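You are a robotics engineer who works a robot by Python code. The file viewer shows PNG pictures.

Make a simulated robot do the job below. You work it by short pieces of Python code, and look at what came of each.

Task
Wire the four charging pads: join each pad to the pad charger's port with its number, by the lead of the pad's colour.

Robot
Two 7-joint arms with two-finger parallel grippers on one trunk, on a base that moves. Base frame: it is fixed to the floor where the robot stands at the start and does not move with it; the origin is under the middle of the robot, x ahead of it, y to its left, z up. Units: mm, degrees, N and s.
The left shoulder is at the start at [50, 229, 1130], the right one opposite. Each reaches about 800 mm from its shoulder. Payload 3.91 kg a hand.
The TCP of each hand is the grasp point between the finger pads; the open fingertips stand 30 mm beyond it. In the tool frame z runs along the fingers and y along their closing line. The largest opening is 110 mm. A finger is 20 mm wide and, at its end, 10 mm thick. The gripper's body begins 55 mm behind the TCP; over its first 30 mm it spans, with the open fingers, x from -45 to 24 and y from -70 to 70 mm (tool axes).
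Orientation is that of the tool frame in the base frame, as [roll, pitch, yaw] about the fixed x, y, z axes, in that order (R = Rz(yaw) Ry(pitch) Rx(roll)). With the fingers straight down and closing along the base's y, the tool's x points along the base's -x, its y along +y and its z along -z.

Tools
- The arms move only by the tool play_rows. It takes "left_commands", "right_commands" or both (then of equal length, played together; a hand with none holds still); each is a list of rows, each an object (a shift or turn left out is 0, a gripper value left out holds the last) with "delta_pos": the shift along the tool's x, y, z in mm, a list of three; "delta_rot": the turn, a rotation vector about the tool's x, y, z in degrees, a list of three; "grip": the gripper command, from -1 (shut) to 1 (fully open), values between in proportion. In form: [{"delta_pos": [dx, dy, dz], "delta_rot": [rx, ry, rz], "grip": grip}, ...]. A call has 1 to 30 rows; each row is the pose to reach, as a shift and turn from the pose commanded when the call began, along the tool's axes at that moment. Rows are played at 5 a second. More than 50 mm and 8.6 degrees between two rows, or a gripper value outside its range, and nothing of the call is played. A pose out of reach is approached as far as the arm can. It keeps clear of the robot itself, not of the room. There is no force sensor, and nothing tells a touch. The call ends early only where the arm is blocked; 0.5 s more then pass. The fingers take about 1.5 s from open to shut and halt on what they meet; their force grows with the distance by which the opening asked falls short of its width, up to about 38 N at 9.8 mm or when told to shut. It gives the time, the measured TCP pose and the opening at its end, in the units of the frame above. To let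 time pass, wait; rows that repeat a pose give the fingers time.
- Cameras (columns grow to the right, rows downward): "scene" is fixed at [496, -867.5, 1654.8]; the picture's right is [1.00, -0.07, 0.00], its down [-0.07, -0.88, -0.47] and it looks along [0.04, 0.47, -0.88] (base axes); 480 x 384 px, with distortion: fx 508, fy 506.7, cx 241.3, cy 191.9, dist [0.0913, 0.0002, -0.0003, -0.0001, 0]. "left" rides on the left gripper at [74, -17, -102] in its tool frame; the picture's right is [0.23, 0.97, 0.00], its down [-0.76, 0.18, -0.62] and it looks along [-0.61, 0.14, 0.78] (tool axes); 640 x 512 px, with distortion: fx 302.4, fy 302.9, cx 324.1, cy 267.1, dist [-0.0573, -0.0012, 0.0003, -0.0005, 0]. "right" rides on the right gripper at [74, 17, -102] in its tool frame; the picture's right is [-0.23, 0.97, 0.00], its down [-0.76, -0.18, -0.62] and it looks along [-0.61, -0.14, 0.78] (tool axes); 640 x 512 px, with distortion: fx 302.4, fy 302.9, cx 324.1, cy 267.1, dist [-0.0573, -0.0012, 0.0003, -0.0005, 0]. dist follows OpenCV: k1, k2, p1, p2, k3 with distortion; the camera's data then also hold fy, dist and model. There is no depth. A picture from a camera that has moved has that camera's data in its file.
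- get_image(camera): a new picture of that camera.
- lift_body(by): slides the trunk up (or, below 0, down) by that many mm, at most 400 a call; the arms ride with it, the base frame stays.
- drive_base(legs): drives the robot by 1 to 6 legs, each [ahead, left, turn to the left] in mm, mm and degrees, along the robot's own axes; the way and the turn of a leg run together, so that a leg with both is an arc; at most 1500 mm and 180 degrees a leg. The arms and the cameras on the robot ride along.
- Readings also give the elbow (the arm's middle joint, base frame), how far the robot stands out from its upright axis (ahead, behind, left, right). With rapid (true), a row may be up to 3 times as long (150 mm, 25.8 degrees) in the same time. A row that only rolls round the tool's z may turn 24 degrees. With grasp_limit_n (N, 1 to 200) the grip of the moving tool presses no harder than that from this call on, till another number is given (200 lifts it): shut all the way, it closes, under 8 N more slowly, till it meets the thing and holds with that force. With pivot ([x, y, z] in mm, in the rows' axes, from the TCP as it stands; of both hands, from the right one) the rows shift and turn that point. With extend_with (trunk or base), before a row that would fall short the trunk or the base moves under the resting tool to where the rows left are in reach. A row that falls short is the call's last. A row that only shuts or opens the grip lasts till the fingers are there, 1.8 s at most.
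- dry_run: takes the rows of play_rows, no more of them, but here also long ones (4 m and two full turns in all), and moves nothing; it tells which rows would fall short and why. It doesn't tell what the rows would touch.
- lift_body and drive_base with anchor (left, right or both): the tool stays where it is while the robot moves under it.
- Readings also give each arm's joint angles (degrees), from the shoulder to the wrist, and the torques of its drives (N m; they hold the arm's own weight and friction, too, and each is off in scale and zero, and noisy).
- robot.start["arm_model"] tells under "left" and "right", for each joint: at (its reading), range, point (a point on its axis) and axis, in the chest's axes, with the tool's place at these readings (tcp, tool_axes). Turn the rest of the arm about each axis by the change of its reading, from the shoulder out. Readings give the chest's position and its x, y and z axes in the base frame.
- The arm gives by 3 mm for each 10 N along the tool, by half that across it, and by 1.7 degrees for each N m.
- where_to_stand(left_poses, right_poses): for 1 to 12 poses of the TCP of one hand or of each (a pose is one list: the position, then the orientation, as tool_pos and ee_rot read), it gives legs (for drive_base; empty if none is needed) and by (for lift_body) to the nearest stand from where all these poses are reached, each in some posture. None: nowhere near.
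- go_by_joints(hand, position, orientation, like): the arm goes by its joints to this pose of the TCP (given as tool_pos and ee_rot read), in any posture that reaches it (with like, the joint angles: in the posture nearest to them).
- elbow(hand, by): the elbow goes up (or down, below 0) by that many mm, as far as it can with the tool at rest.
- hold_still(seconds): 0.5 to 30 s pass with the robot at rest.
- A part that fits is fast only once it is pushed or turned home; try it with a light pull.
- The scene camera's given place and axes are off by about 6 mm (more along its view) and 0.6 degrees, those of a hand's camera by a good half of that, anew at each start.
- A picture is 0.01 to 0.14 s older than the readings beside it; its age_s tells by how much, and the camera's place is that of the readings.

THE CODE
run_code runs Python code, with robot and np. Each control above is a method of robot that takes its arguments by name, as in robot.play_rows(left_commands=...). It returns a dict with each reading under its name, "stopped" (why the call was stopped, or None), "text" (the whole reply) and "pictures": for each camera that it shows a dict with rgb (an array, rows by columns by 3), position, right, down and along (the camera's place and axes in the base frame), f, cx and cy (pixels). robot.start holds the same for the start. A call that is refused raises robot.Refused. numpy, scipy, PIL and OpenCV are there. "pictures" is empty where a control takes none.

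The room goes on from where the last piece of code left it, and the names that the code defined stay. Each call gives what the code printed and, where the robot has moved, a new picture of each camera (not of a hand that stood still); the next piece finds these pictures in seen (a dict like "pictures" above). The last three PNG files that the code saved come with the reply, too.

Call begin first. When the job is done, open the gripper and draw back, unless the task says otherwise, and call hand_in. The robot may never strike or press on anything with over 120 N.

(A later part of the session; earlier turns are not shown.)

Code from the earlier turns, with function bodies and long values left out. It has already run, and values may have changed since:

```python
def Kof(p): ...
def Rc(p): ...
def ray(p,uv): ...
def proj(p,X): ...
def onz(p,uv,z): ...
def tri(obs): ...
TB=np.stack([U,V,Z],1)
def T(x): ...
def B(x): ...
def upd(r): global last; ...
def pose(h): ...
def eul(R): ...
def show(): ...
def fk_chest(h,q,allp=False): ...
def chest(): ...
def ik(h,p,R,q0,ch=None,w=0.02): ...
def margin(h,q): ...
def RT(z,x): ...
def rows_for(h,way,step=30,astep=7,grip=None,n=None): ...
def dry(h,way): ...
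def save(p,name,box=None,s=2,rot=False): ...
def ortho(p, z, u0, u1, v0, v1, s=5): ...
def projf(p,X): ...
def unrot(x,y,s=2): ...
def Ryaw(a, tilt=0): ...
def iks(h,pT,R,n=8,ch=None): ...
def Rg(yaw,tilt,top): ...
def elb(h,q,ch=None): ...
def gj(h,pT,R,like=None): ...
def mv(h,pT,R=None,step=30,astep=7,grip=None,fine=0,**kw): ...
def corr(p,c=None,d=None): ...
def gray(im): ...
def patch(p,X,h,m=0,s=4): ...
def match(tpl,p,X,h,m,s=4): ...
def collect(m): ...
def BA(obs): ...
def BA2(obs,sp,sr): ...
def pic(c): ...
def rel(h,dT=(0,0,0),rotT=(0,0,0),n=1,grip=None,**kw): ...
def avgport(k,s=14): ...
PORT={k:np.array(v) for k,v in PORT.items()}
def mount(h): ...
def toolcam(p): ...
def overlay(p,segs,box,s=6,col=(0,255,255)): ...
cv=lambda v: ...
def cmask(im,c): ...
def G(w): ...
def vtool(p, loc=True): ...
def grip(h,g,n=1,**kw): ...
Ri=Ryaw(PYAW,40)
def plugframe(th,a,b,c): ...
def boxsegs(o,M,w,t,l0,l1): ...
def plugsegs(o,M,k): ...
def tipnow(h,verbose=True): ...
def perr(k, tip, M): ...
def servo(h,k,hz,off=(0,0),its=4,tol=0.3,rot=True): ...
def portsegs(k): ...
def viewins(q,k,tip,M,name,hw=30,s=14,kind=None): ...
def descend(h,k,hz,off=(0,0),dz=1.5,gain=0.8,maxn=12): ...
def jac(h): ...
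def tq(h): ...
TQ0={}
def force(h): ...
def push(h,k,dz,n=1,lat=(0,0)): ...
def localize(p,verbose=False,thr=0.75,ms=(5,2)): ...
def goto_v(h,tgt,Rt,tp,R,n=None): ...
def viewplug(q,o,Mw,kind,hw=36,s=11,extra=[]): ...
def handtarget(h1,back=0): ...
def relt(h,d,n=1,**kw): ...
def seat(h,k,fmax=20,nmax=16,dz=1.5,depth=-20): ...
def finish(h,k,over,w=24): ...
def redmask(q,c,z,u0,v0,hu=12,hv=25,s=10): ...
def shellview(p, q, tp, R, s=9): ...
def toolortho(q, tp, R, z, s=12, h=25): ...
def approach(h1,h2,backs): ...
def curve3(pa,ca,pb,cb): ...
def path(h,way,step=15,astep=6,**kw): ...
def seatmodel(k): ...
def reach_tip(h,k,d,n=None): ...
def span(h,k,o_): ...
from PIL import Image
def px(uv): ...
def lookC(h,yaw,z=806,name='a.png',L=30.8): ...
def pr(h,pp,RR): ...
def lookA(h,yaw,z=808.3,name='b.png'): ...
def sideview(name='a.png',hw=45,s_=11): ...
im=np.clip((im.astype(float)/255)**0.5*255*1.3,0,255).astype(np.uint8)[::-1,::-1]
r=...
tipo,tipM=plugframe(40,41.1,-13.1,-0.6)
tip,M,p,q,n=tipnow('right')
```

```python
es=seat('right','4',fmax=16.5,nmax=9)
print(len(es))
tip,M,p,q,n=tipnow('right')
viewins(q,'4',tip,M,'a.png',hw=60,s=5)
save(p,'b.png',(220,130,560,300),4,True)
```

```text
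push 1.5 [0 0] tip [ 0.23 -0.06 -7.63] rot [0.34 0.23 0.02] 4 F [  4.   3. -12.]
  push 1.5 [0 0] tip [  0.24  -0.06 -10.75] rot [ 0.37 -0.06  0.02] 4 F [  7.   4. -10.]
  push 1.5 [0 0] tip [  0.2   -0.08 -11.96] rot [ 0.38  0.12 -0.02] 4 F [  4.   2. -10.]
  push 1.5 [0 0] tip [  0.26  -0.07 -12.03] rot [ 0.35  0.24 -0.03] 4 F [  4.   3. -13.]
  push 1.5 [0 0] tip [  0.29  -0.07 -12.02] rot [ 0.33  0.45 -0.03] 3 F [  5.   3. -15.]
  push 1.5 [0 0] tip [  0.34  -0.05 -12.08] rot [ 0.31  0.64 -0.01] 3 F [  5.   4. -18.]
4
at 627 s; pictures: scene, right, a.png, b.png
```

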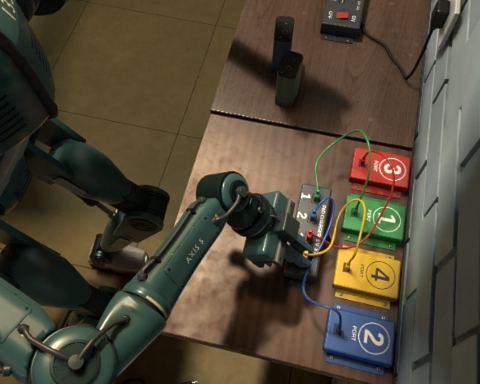

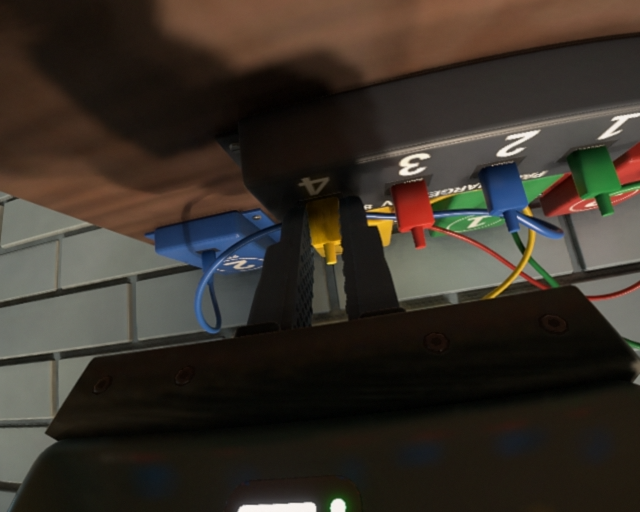

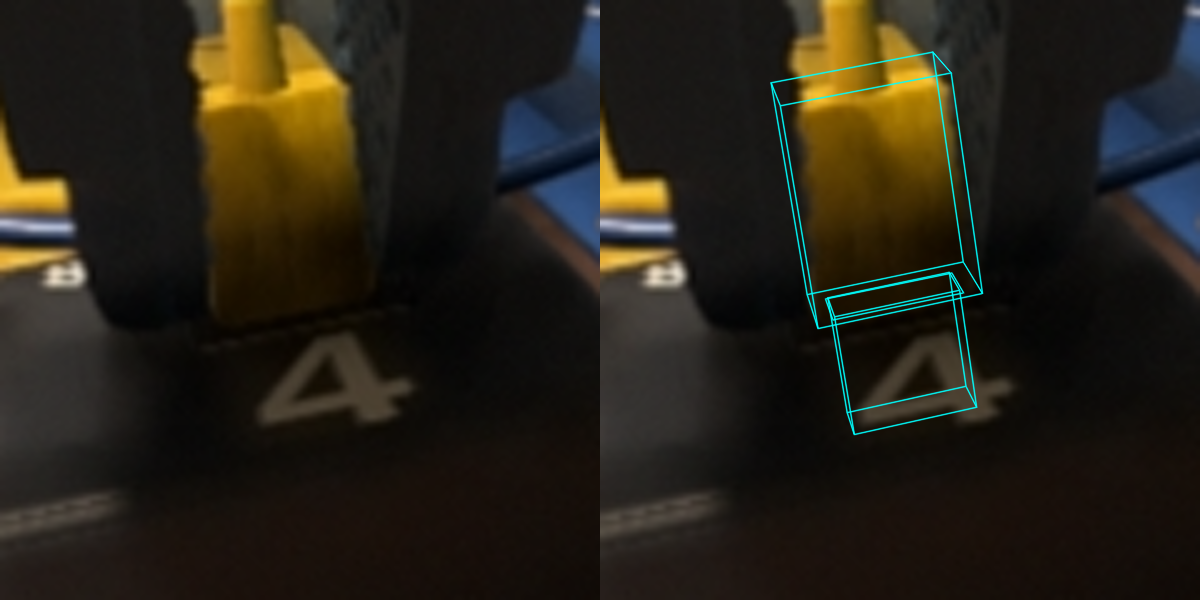

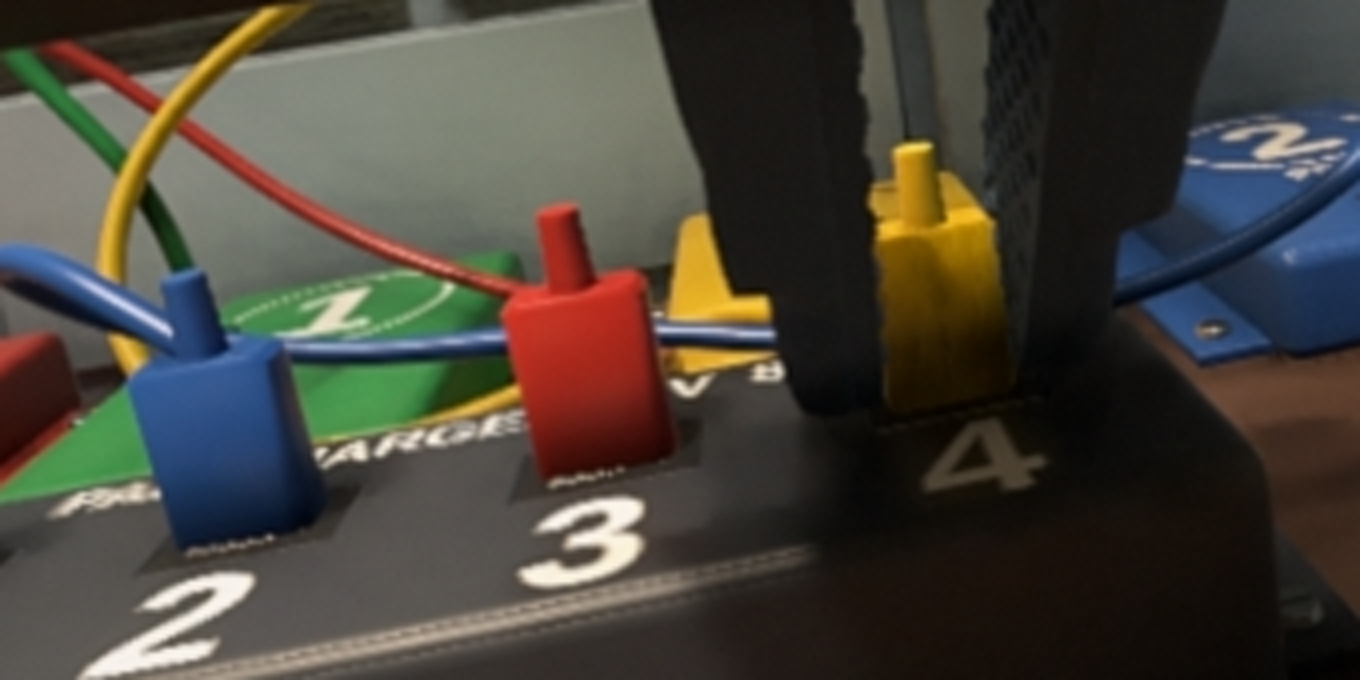

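```python
r=finish('right','4',10.3,w=22)
TQ0.pop('right',None)
grip('right',G(60),1) if False else None
rel('right',(-15,0,5),n=2)
show()
p=pic('right'); save(p,'a.png',(120,60,620,330),3,True)
s=pic('scene'); save(s,'c.png',(240,110,440,384),4)
```

```text
push -10.3 [0 0] tip [  0.16  -0.07 -12.06] rot [ 0.34 -0.34 -0.06] 4 F [ 0. -0.  2.]
  push -3.5 [0 0] tip [  0.17  -0.08 -11.98] rot [ 0.22 -0.67 -0.13] 4 F [-1. -3. 10.]
  push 11.7 [0 0] tip [  0.25  -0.05 -12.01] rot [0.23 0.28 0.02] 4 F [  5.   3. -11.]
  push -7.7 [0 0] tip [  0.24  -0.04 -12.02] rot [ 0.37 -0.32 -0.  ] 3 F [3. 3. 3.]
left T [ 644.55   58.95 1089.4 ] z [ 0.49 -0.41 -0.77] x [-0.59  0.5  -0.64] w 30.4 q [112.4, 86.0, -94.5, 112.0, 107.7, -67.3, -14.3] elb [ 286.13  247.92 1149.9 ]
right T [ 703.1 -348.2  900.7] z [ 0.64 -0.01 -0.77] x [-0.77  0.   -0.64] w 22.6 q [79.4, 27.5, -95.2, 110.2, 37.5, -82.0, 89.6] elb [ 533.34 -637.89 1080.8 ]
base [101.0, -336.7, -17.0] chest [ 200.   -289.16 1135.8 ] t 633.3
at 633 s; pictures: scene, right, a.png, c.png
```

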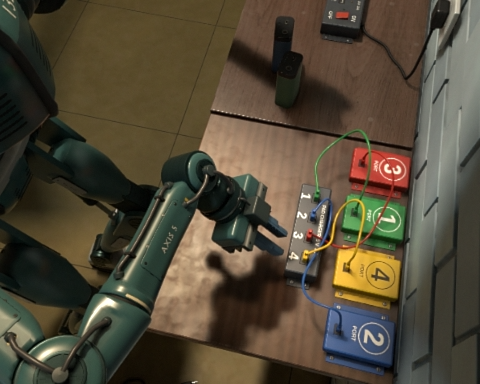

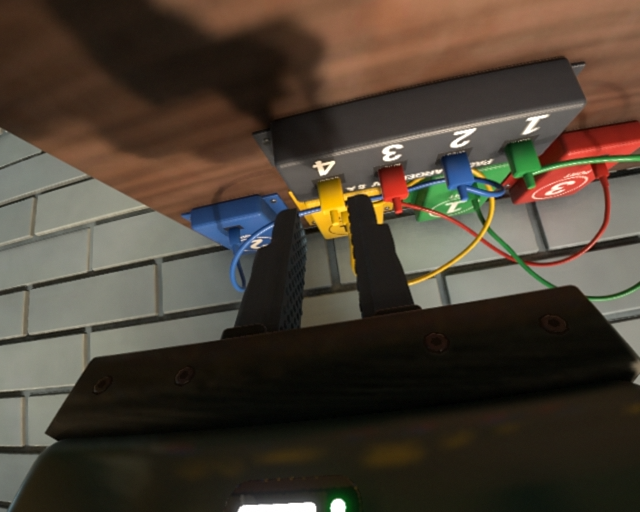

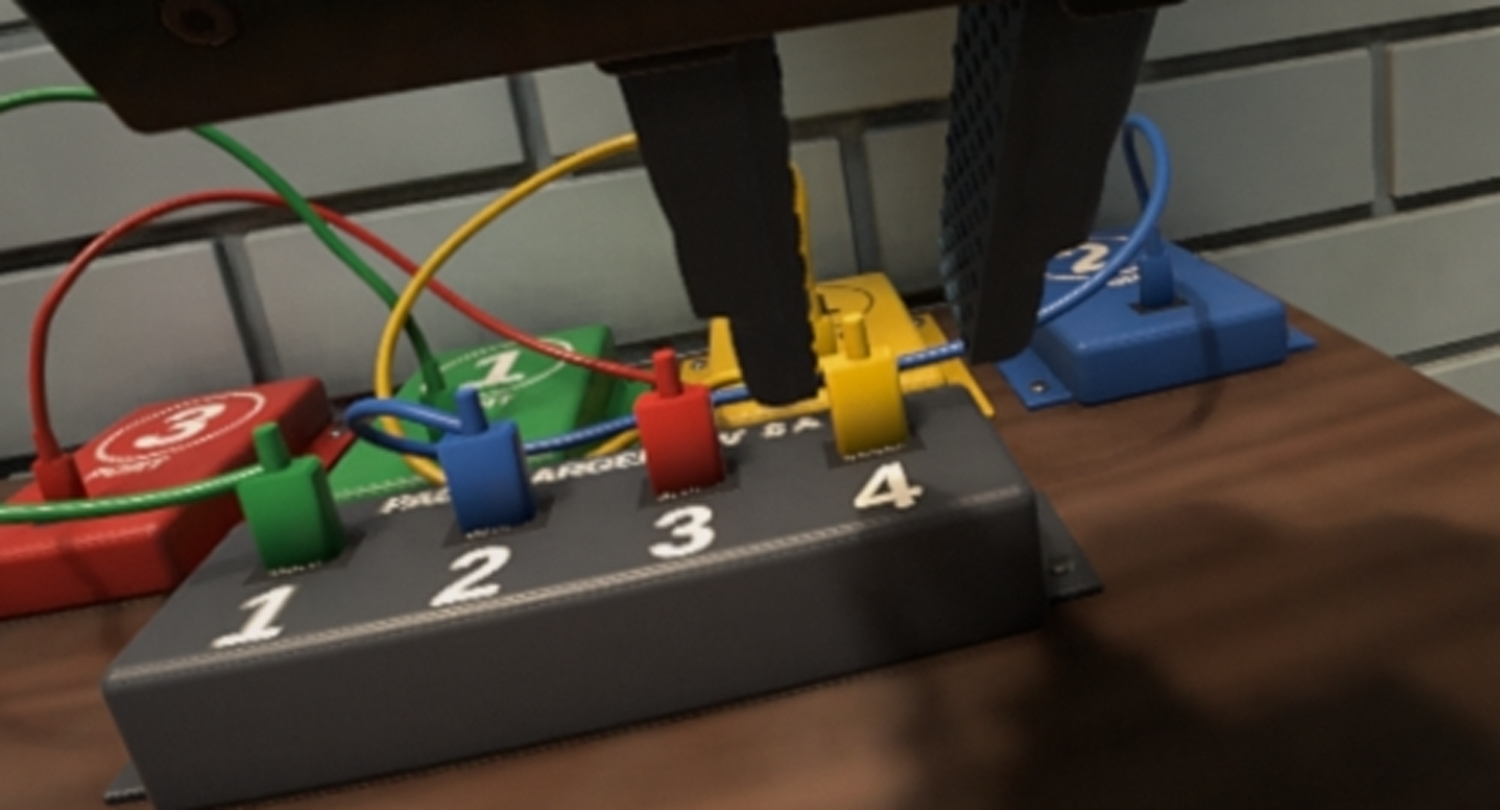

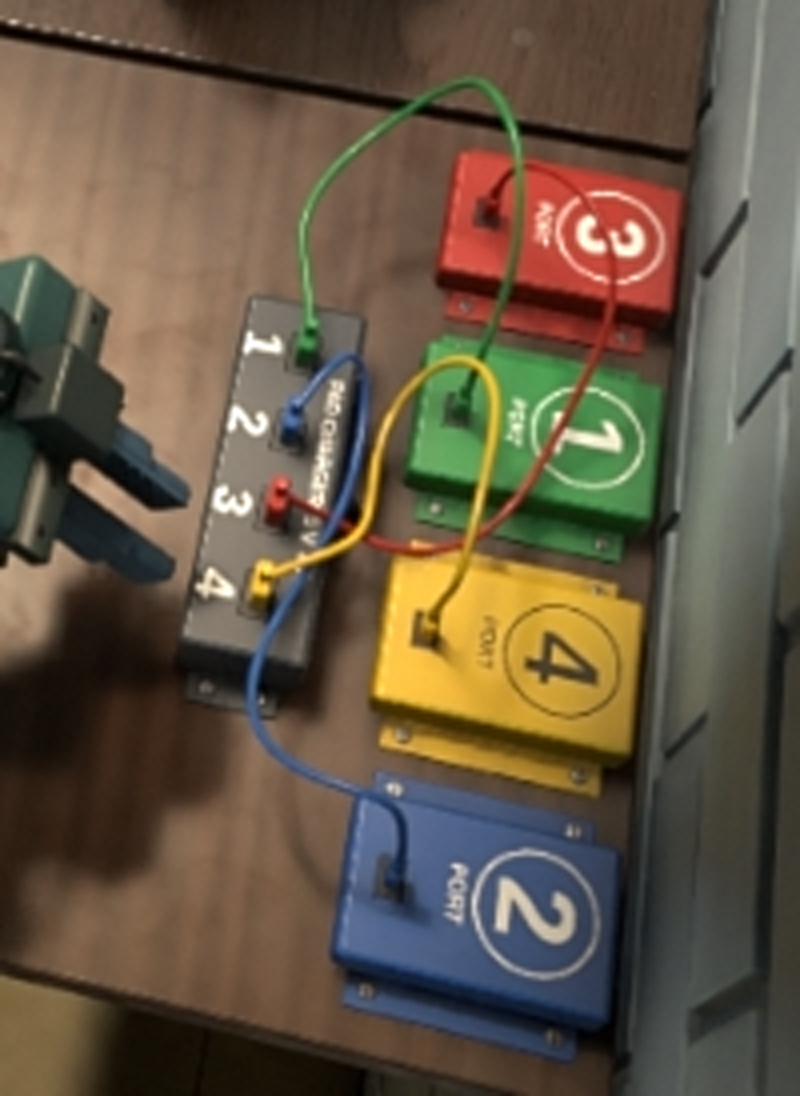

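```python
mv('right',[690,-348,975],Ri,step=20,grip=G(90))
ims=[]
M0=Ri@tipM
for v,ks in ((-400,['b','y']),(-185,['g','r'])):
    mv('right',[765,v,975],Ri,step=30)
    p=pic('right'); q,d,n=localize(p); print(n)
    for k in ks:
        tipk=np.array(PORT[k],float)+np.array([0,0,-6.6])
        a=viewplug(q,B(tipk),TB@np.array([[0,-1,0],[1,0,0],[0,0,1.]])@np.diag([1,-1,-1.]),'C',hw=26,s=9)
        c=projf(q,B(tipk))[0].astype(int)
        b=np.array(Image.fromarray(np.ascontiguousarray(q['rgb'][c[1]-14:c[1]+38,c[0]-26:c[0]+26][::-1,::-1])).resize((468,468),Image.BICUBIC))
        ims.append(np.vstack([b,a]))
Image.fromarray(np.hstack(ims)).save('a.png')
save(p,'b.png',(0,0,640,330),2,True)
```

```text
3
7
at 638 s; pictures: scene, right, a.png, b.png
```

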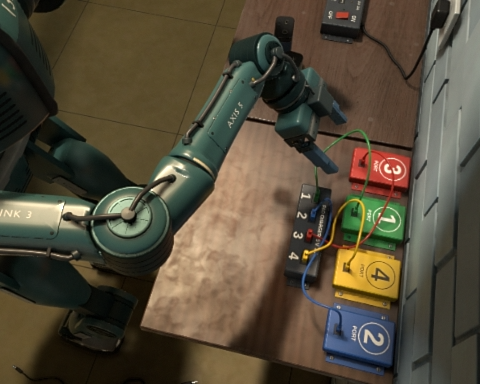

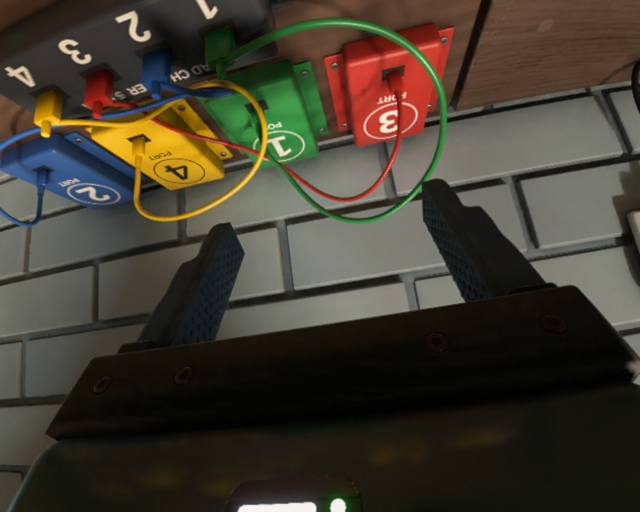

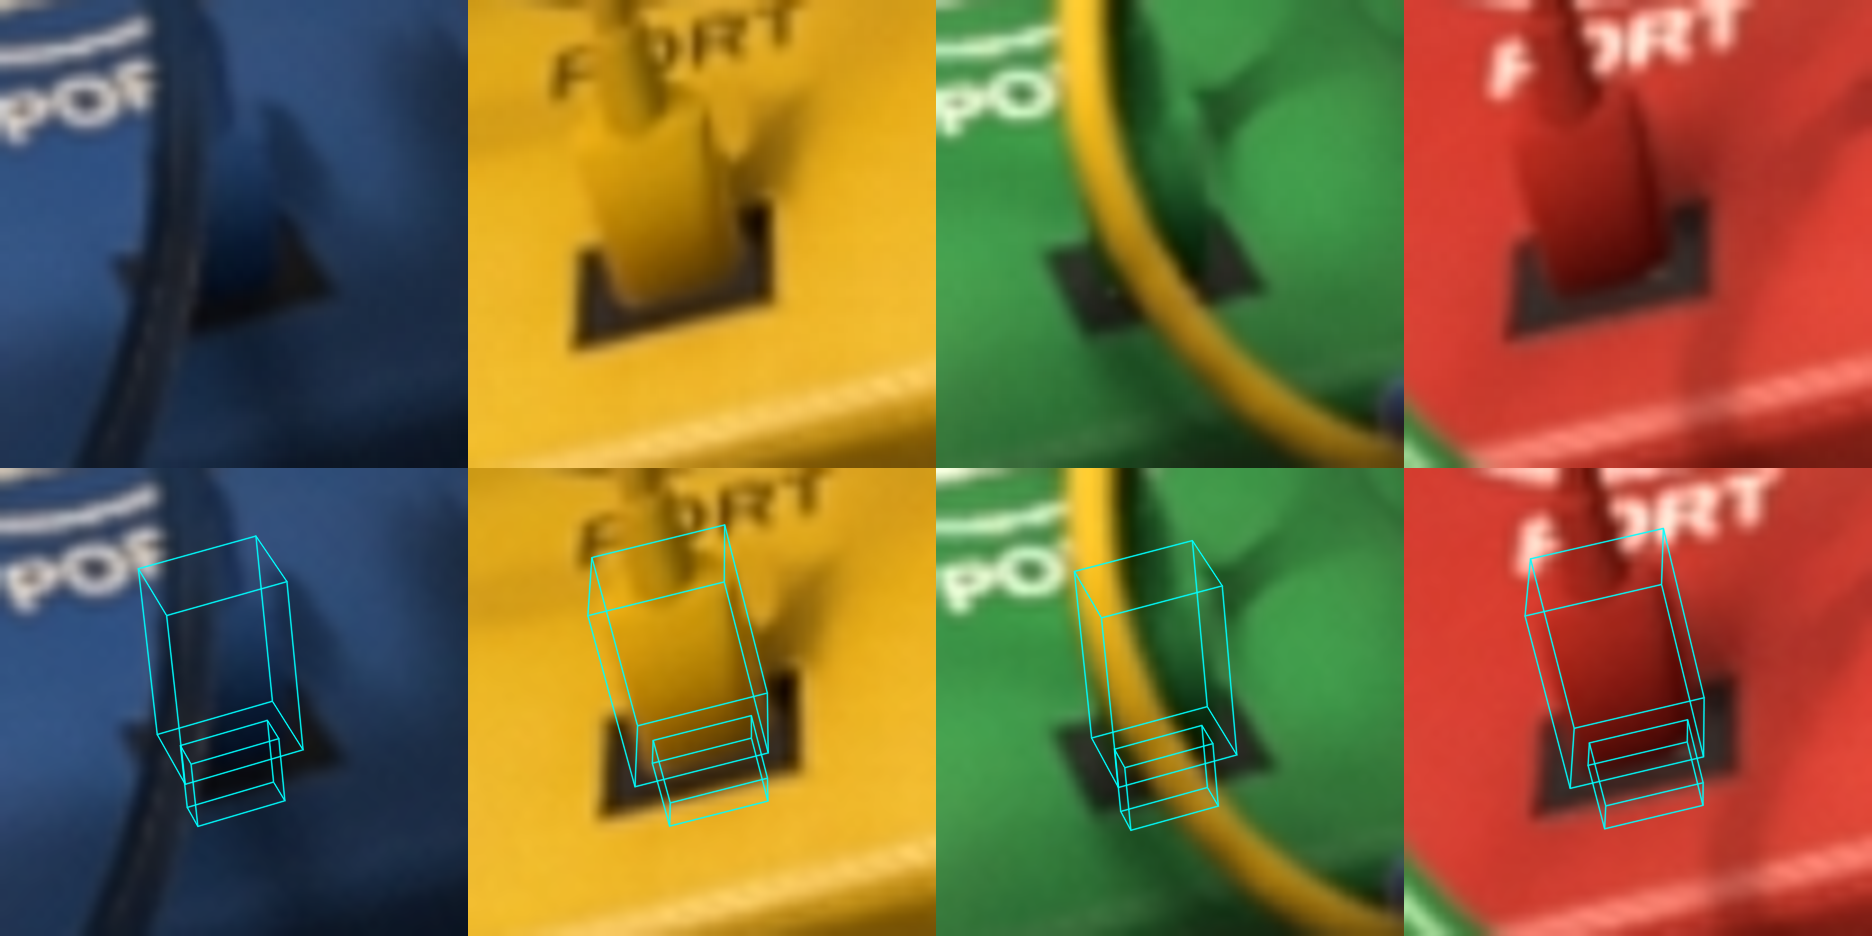

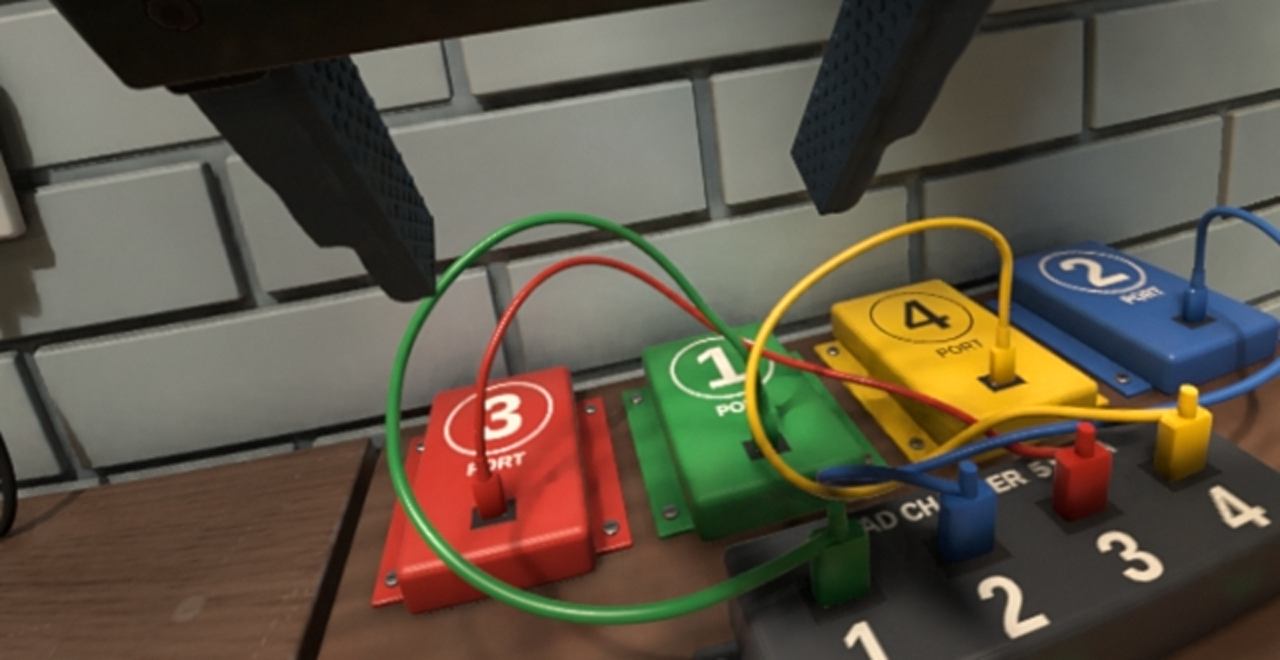

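```python
mv('right',[745,-300,975],Ri,step=30)
p=pic('right'); q,d,n=localize(p)
ims=[]
for k in ('g','b'):
    c=projf(q,B(np.array(PORT[k],float)))[0].astype(int)
    b=q['rgb'][c[1]-18:c[1]+38,c[0]-28:c[0]+28][::-1,::-1]
    b=np.clip((b/255.)**0.7*255*1.1,0,255).astype(np.uint8)
    ims.append(np.array(Image.fromarray(np.ascontiguousarray(b)).resize((560,560),Image.BICUBIC)))
Image.fromarray(np.hstack(ims)).save('a.png')
way=[([680,-400,1030],Ryaw(10,40)),([650,-480,1065],Ryaw(22,40)),([641,-638,1090],Ryaw(40,40))]
r=dry('right',way); print(r)
if 'every row' in r: path('right',way,step=35,astep=7)
grip('right',1,2); grip('left',1,2)
upd(robot.hold_still(seconds=4))
show()
s=pic('scene'); save(s,'b.png',None,2)
save(s,'c.png',(270,110,430,384),4)
```

```text
every row is in reach
left T [ 644.55   59.27 1089.3 ] z [ 0.49 -0.41 -0.77] x [-0.59  0.5  -0.64] w 109.9 q [112.0, 86.3, -95.0, 112.3, 107.4, -66.5, -14.6] elb [ 283.22  248.15 1153.8 ]
right T [ 638.07 -639.61 1089.5 ] z [ 0.49  0.42 -0.76] x [-0.59 -0.49 -0.65] w 109.7 q [86.1, 89.1, -68.2, 113.5, 107.3, -67.3, -14.6] elb [ 278.74 -825.77 1144.3 ]
base [101.0, -336.7, -17.0] chest [ 199.23 -287.73 1141.5 ] t 648.5
at 649 s; pictures: scene, right, left, a.png, b.png, c.png
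```

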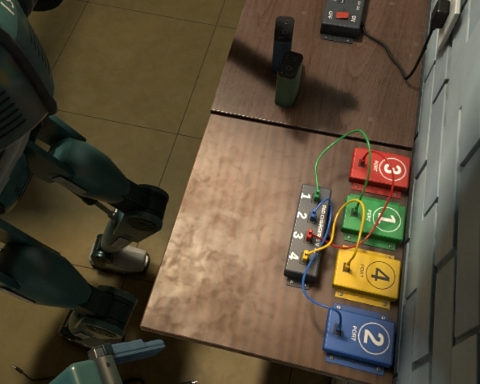

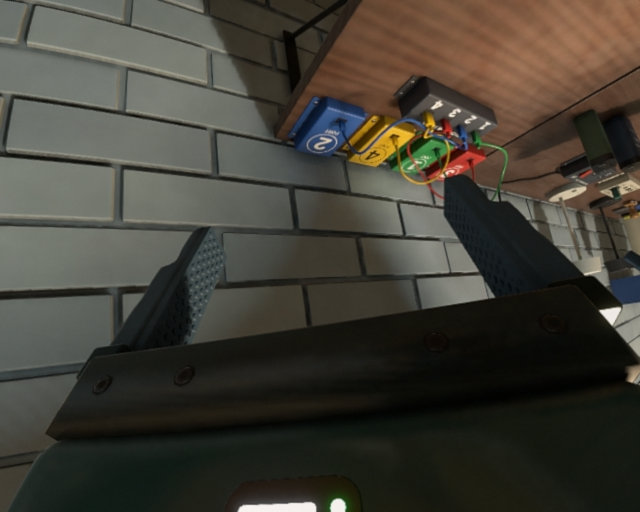

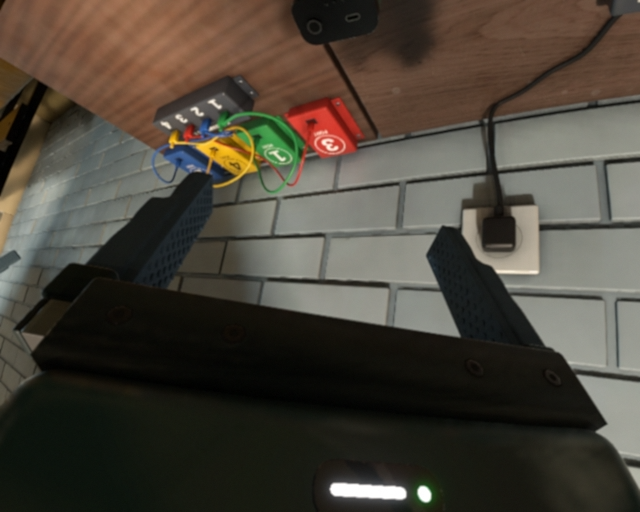

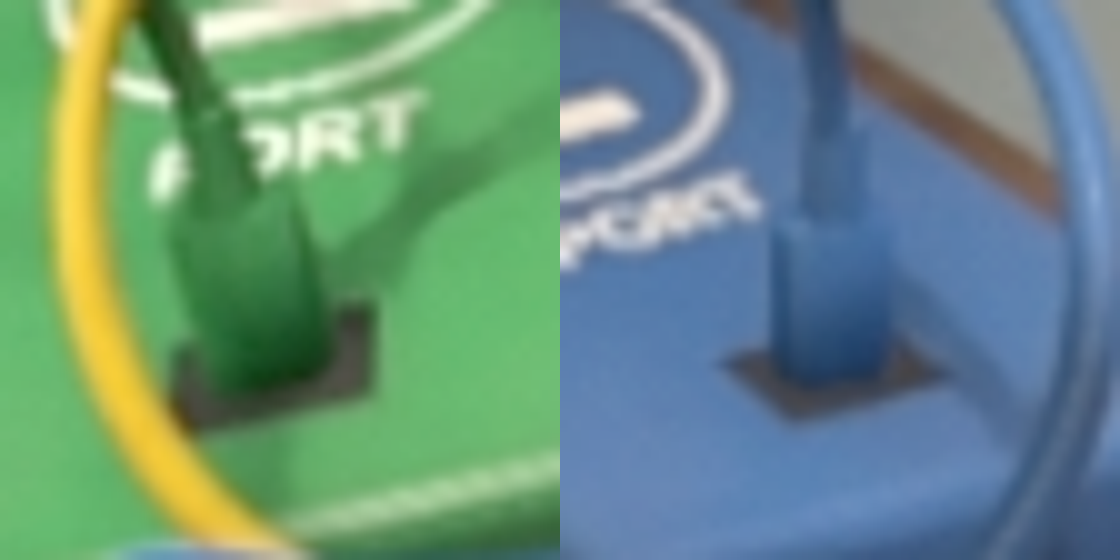

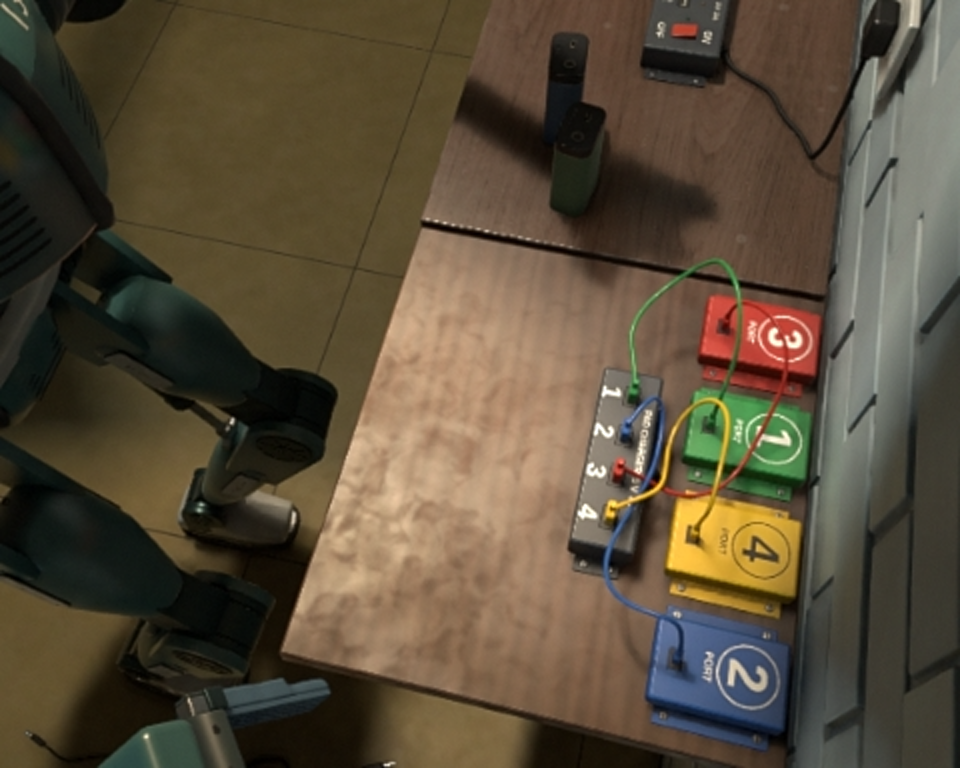

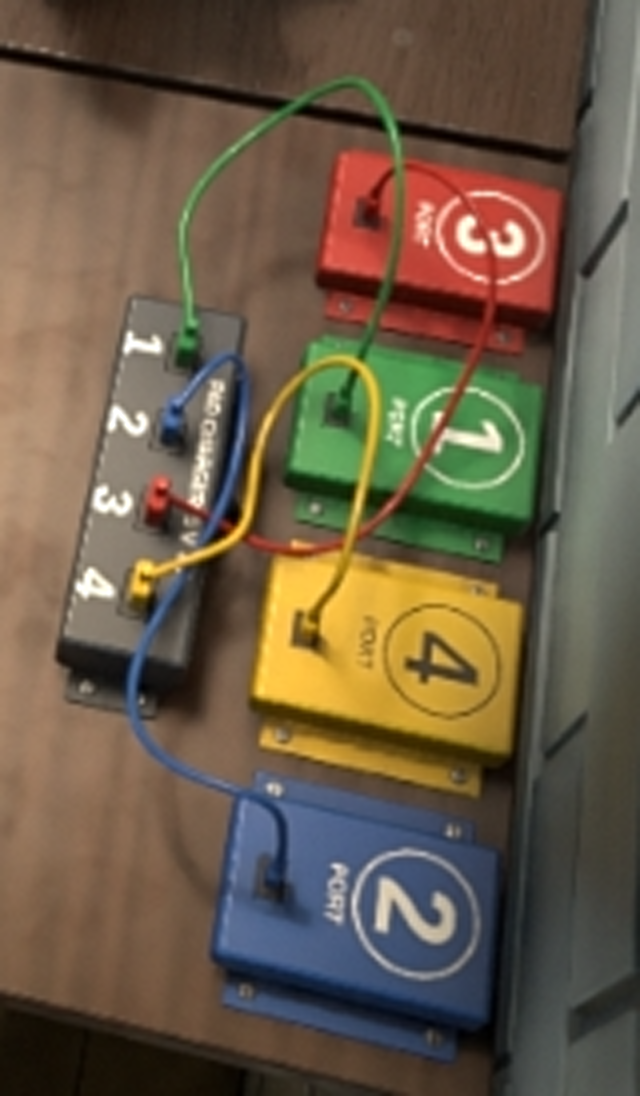

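Request:
hand_in()

```text
Handed in.
```

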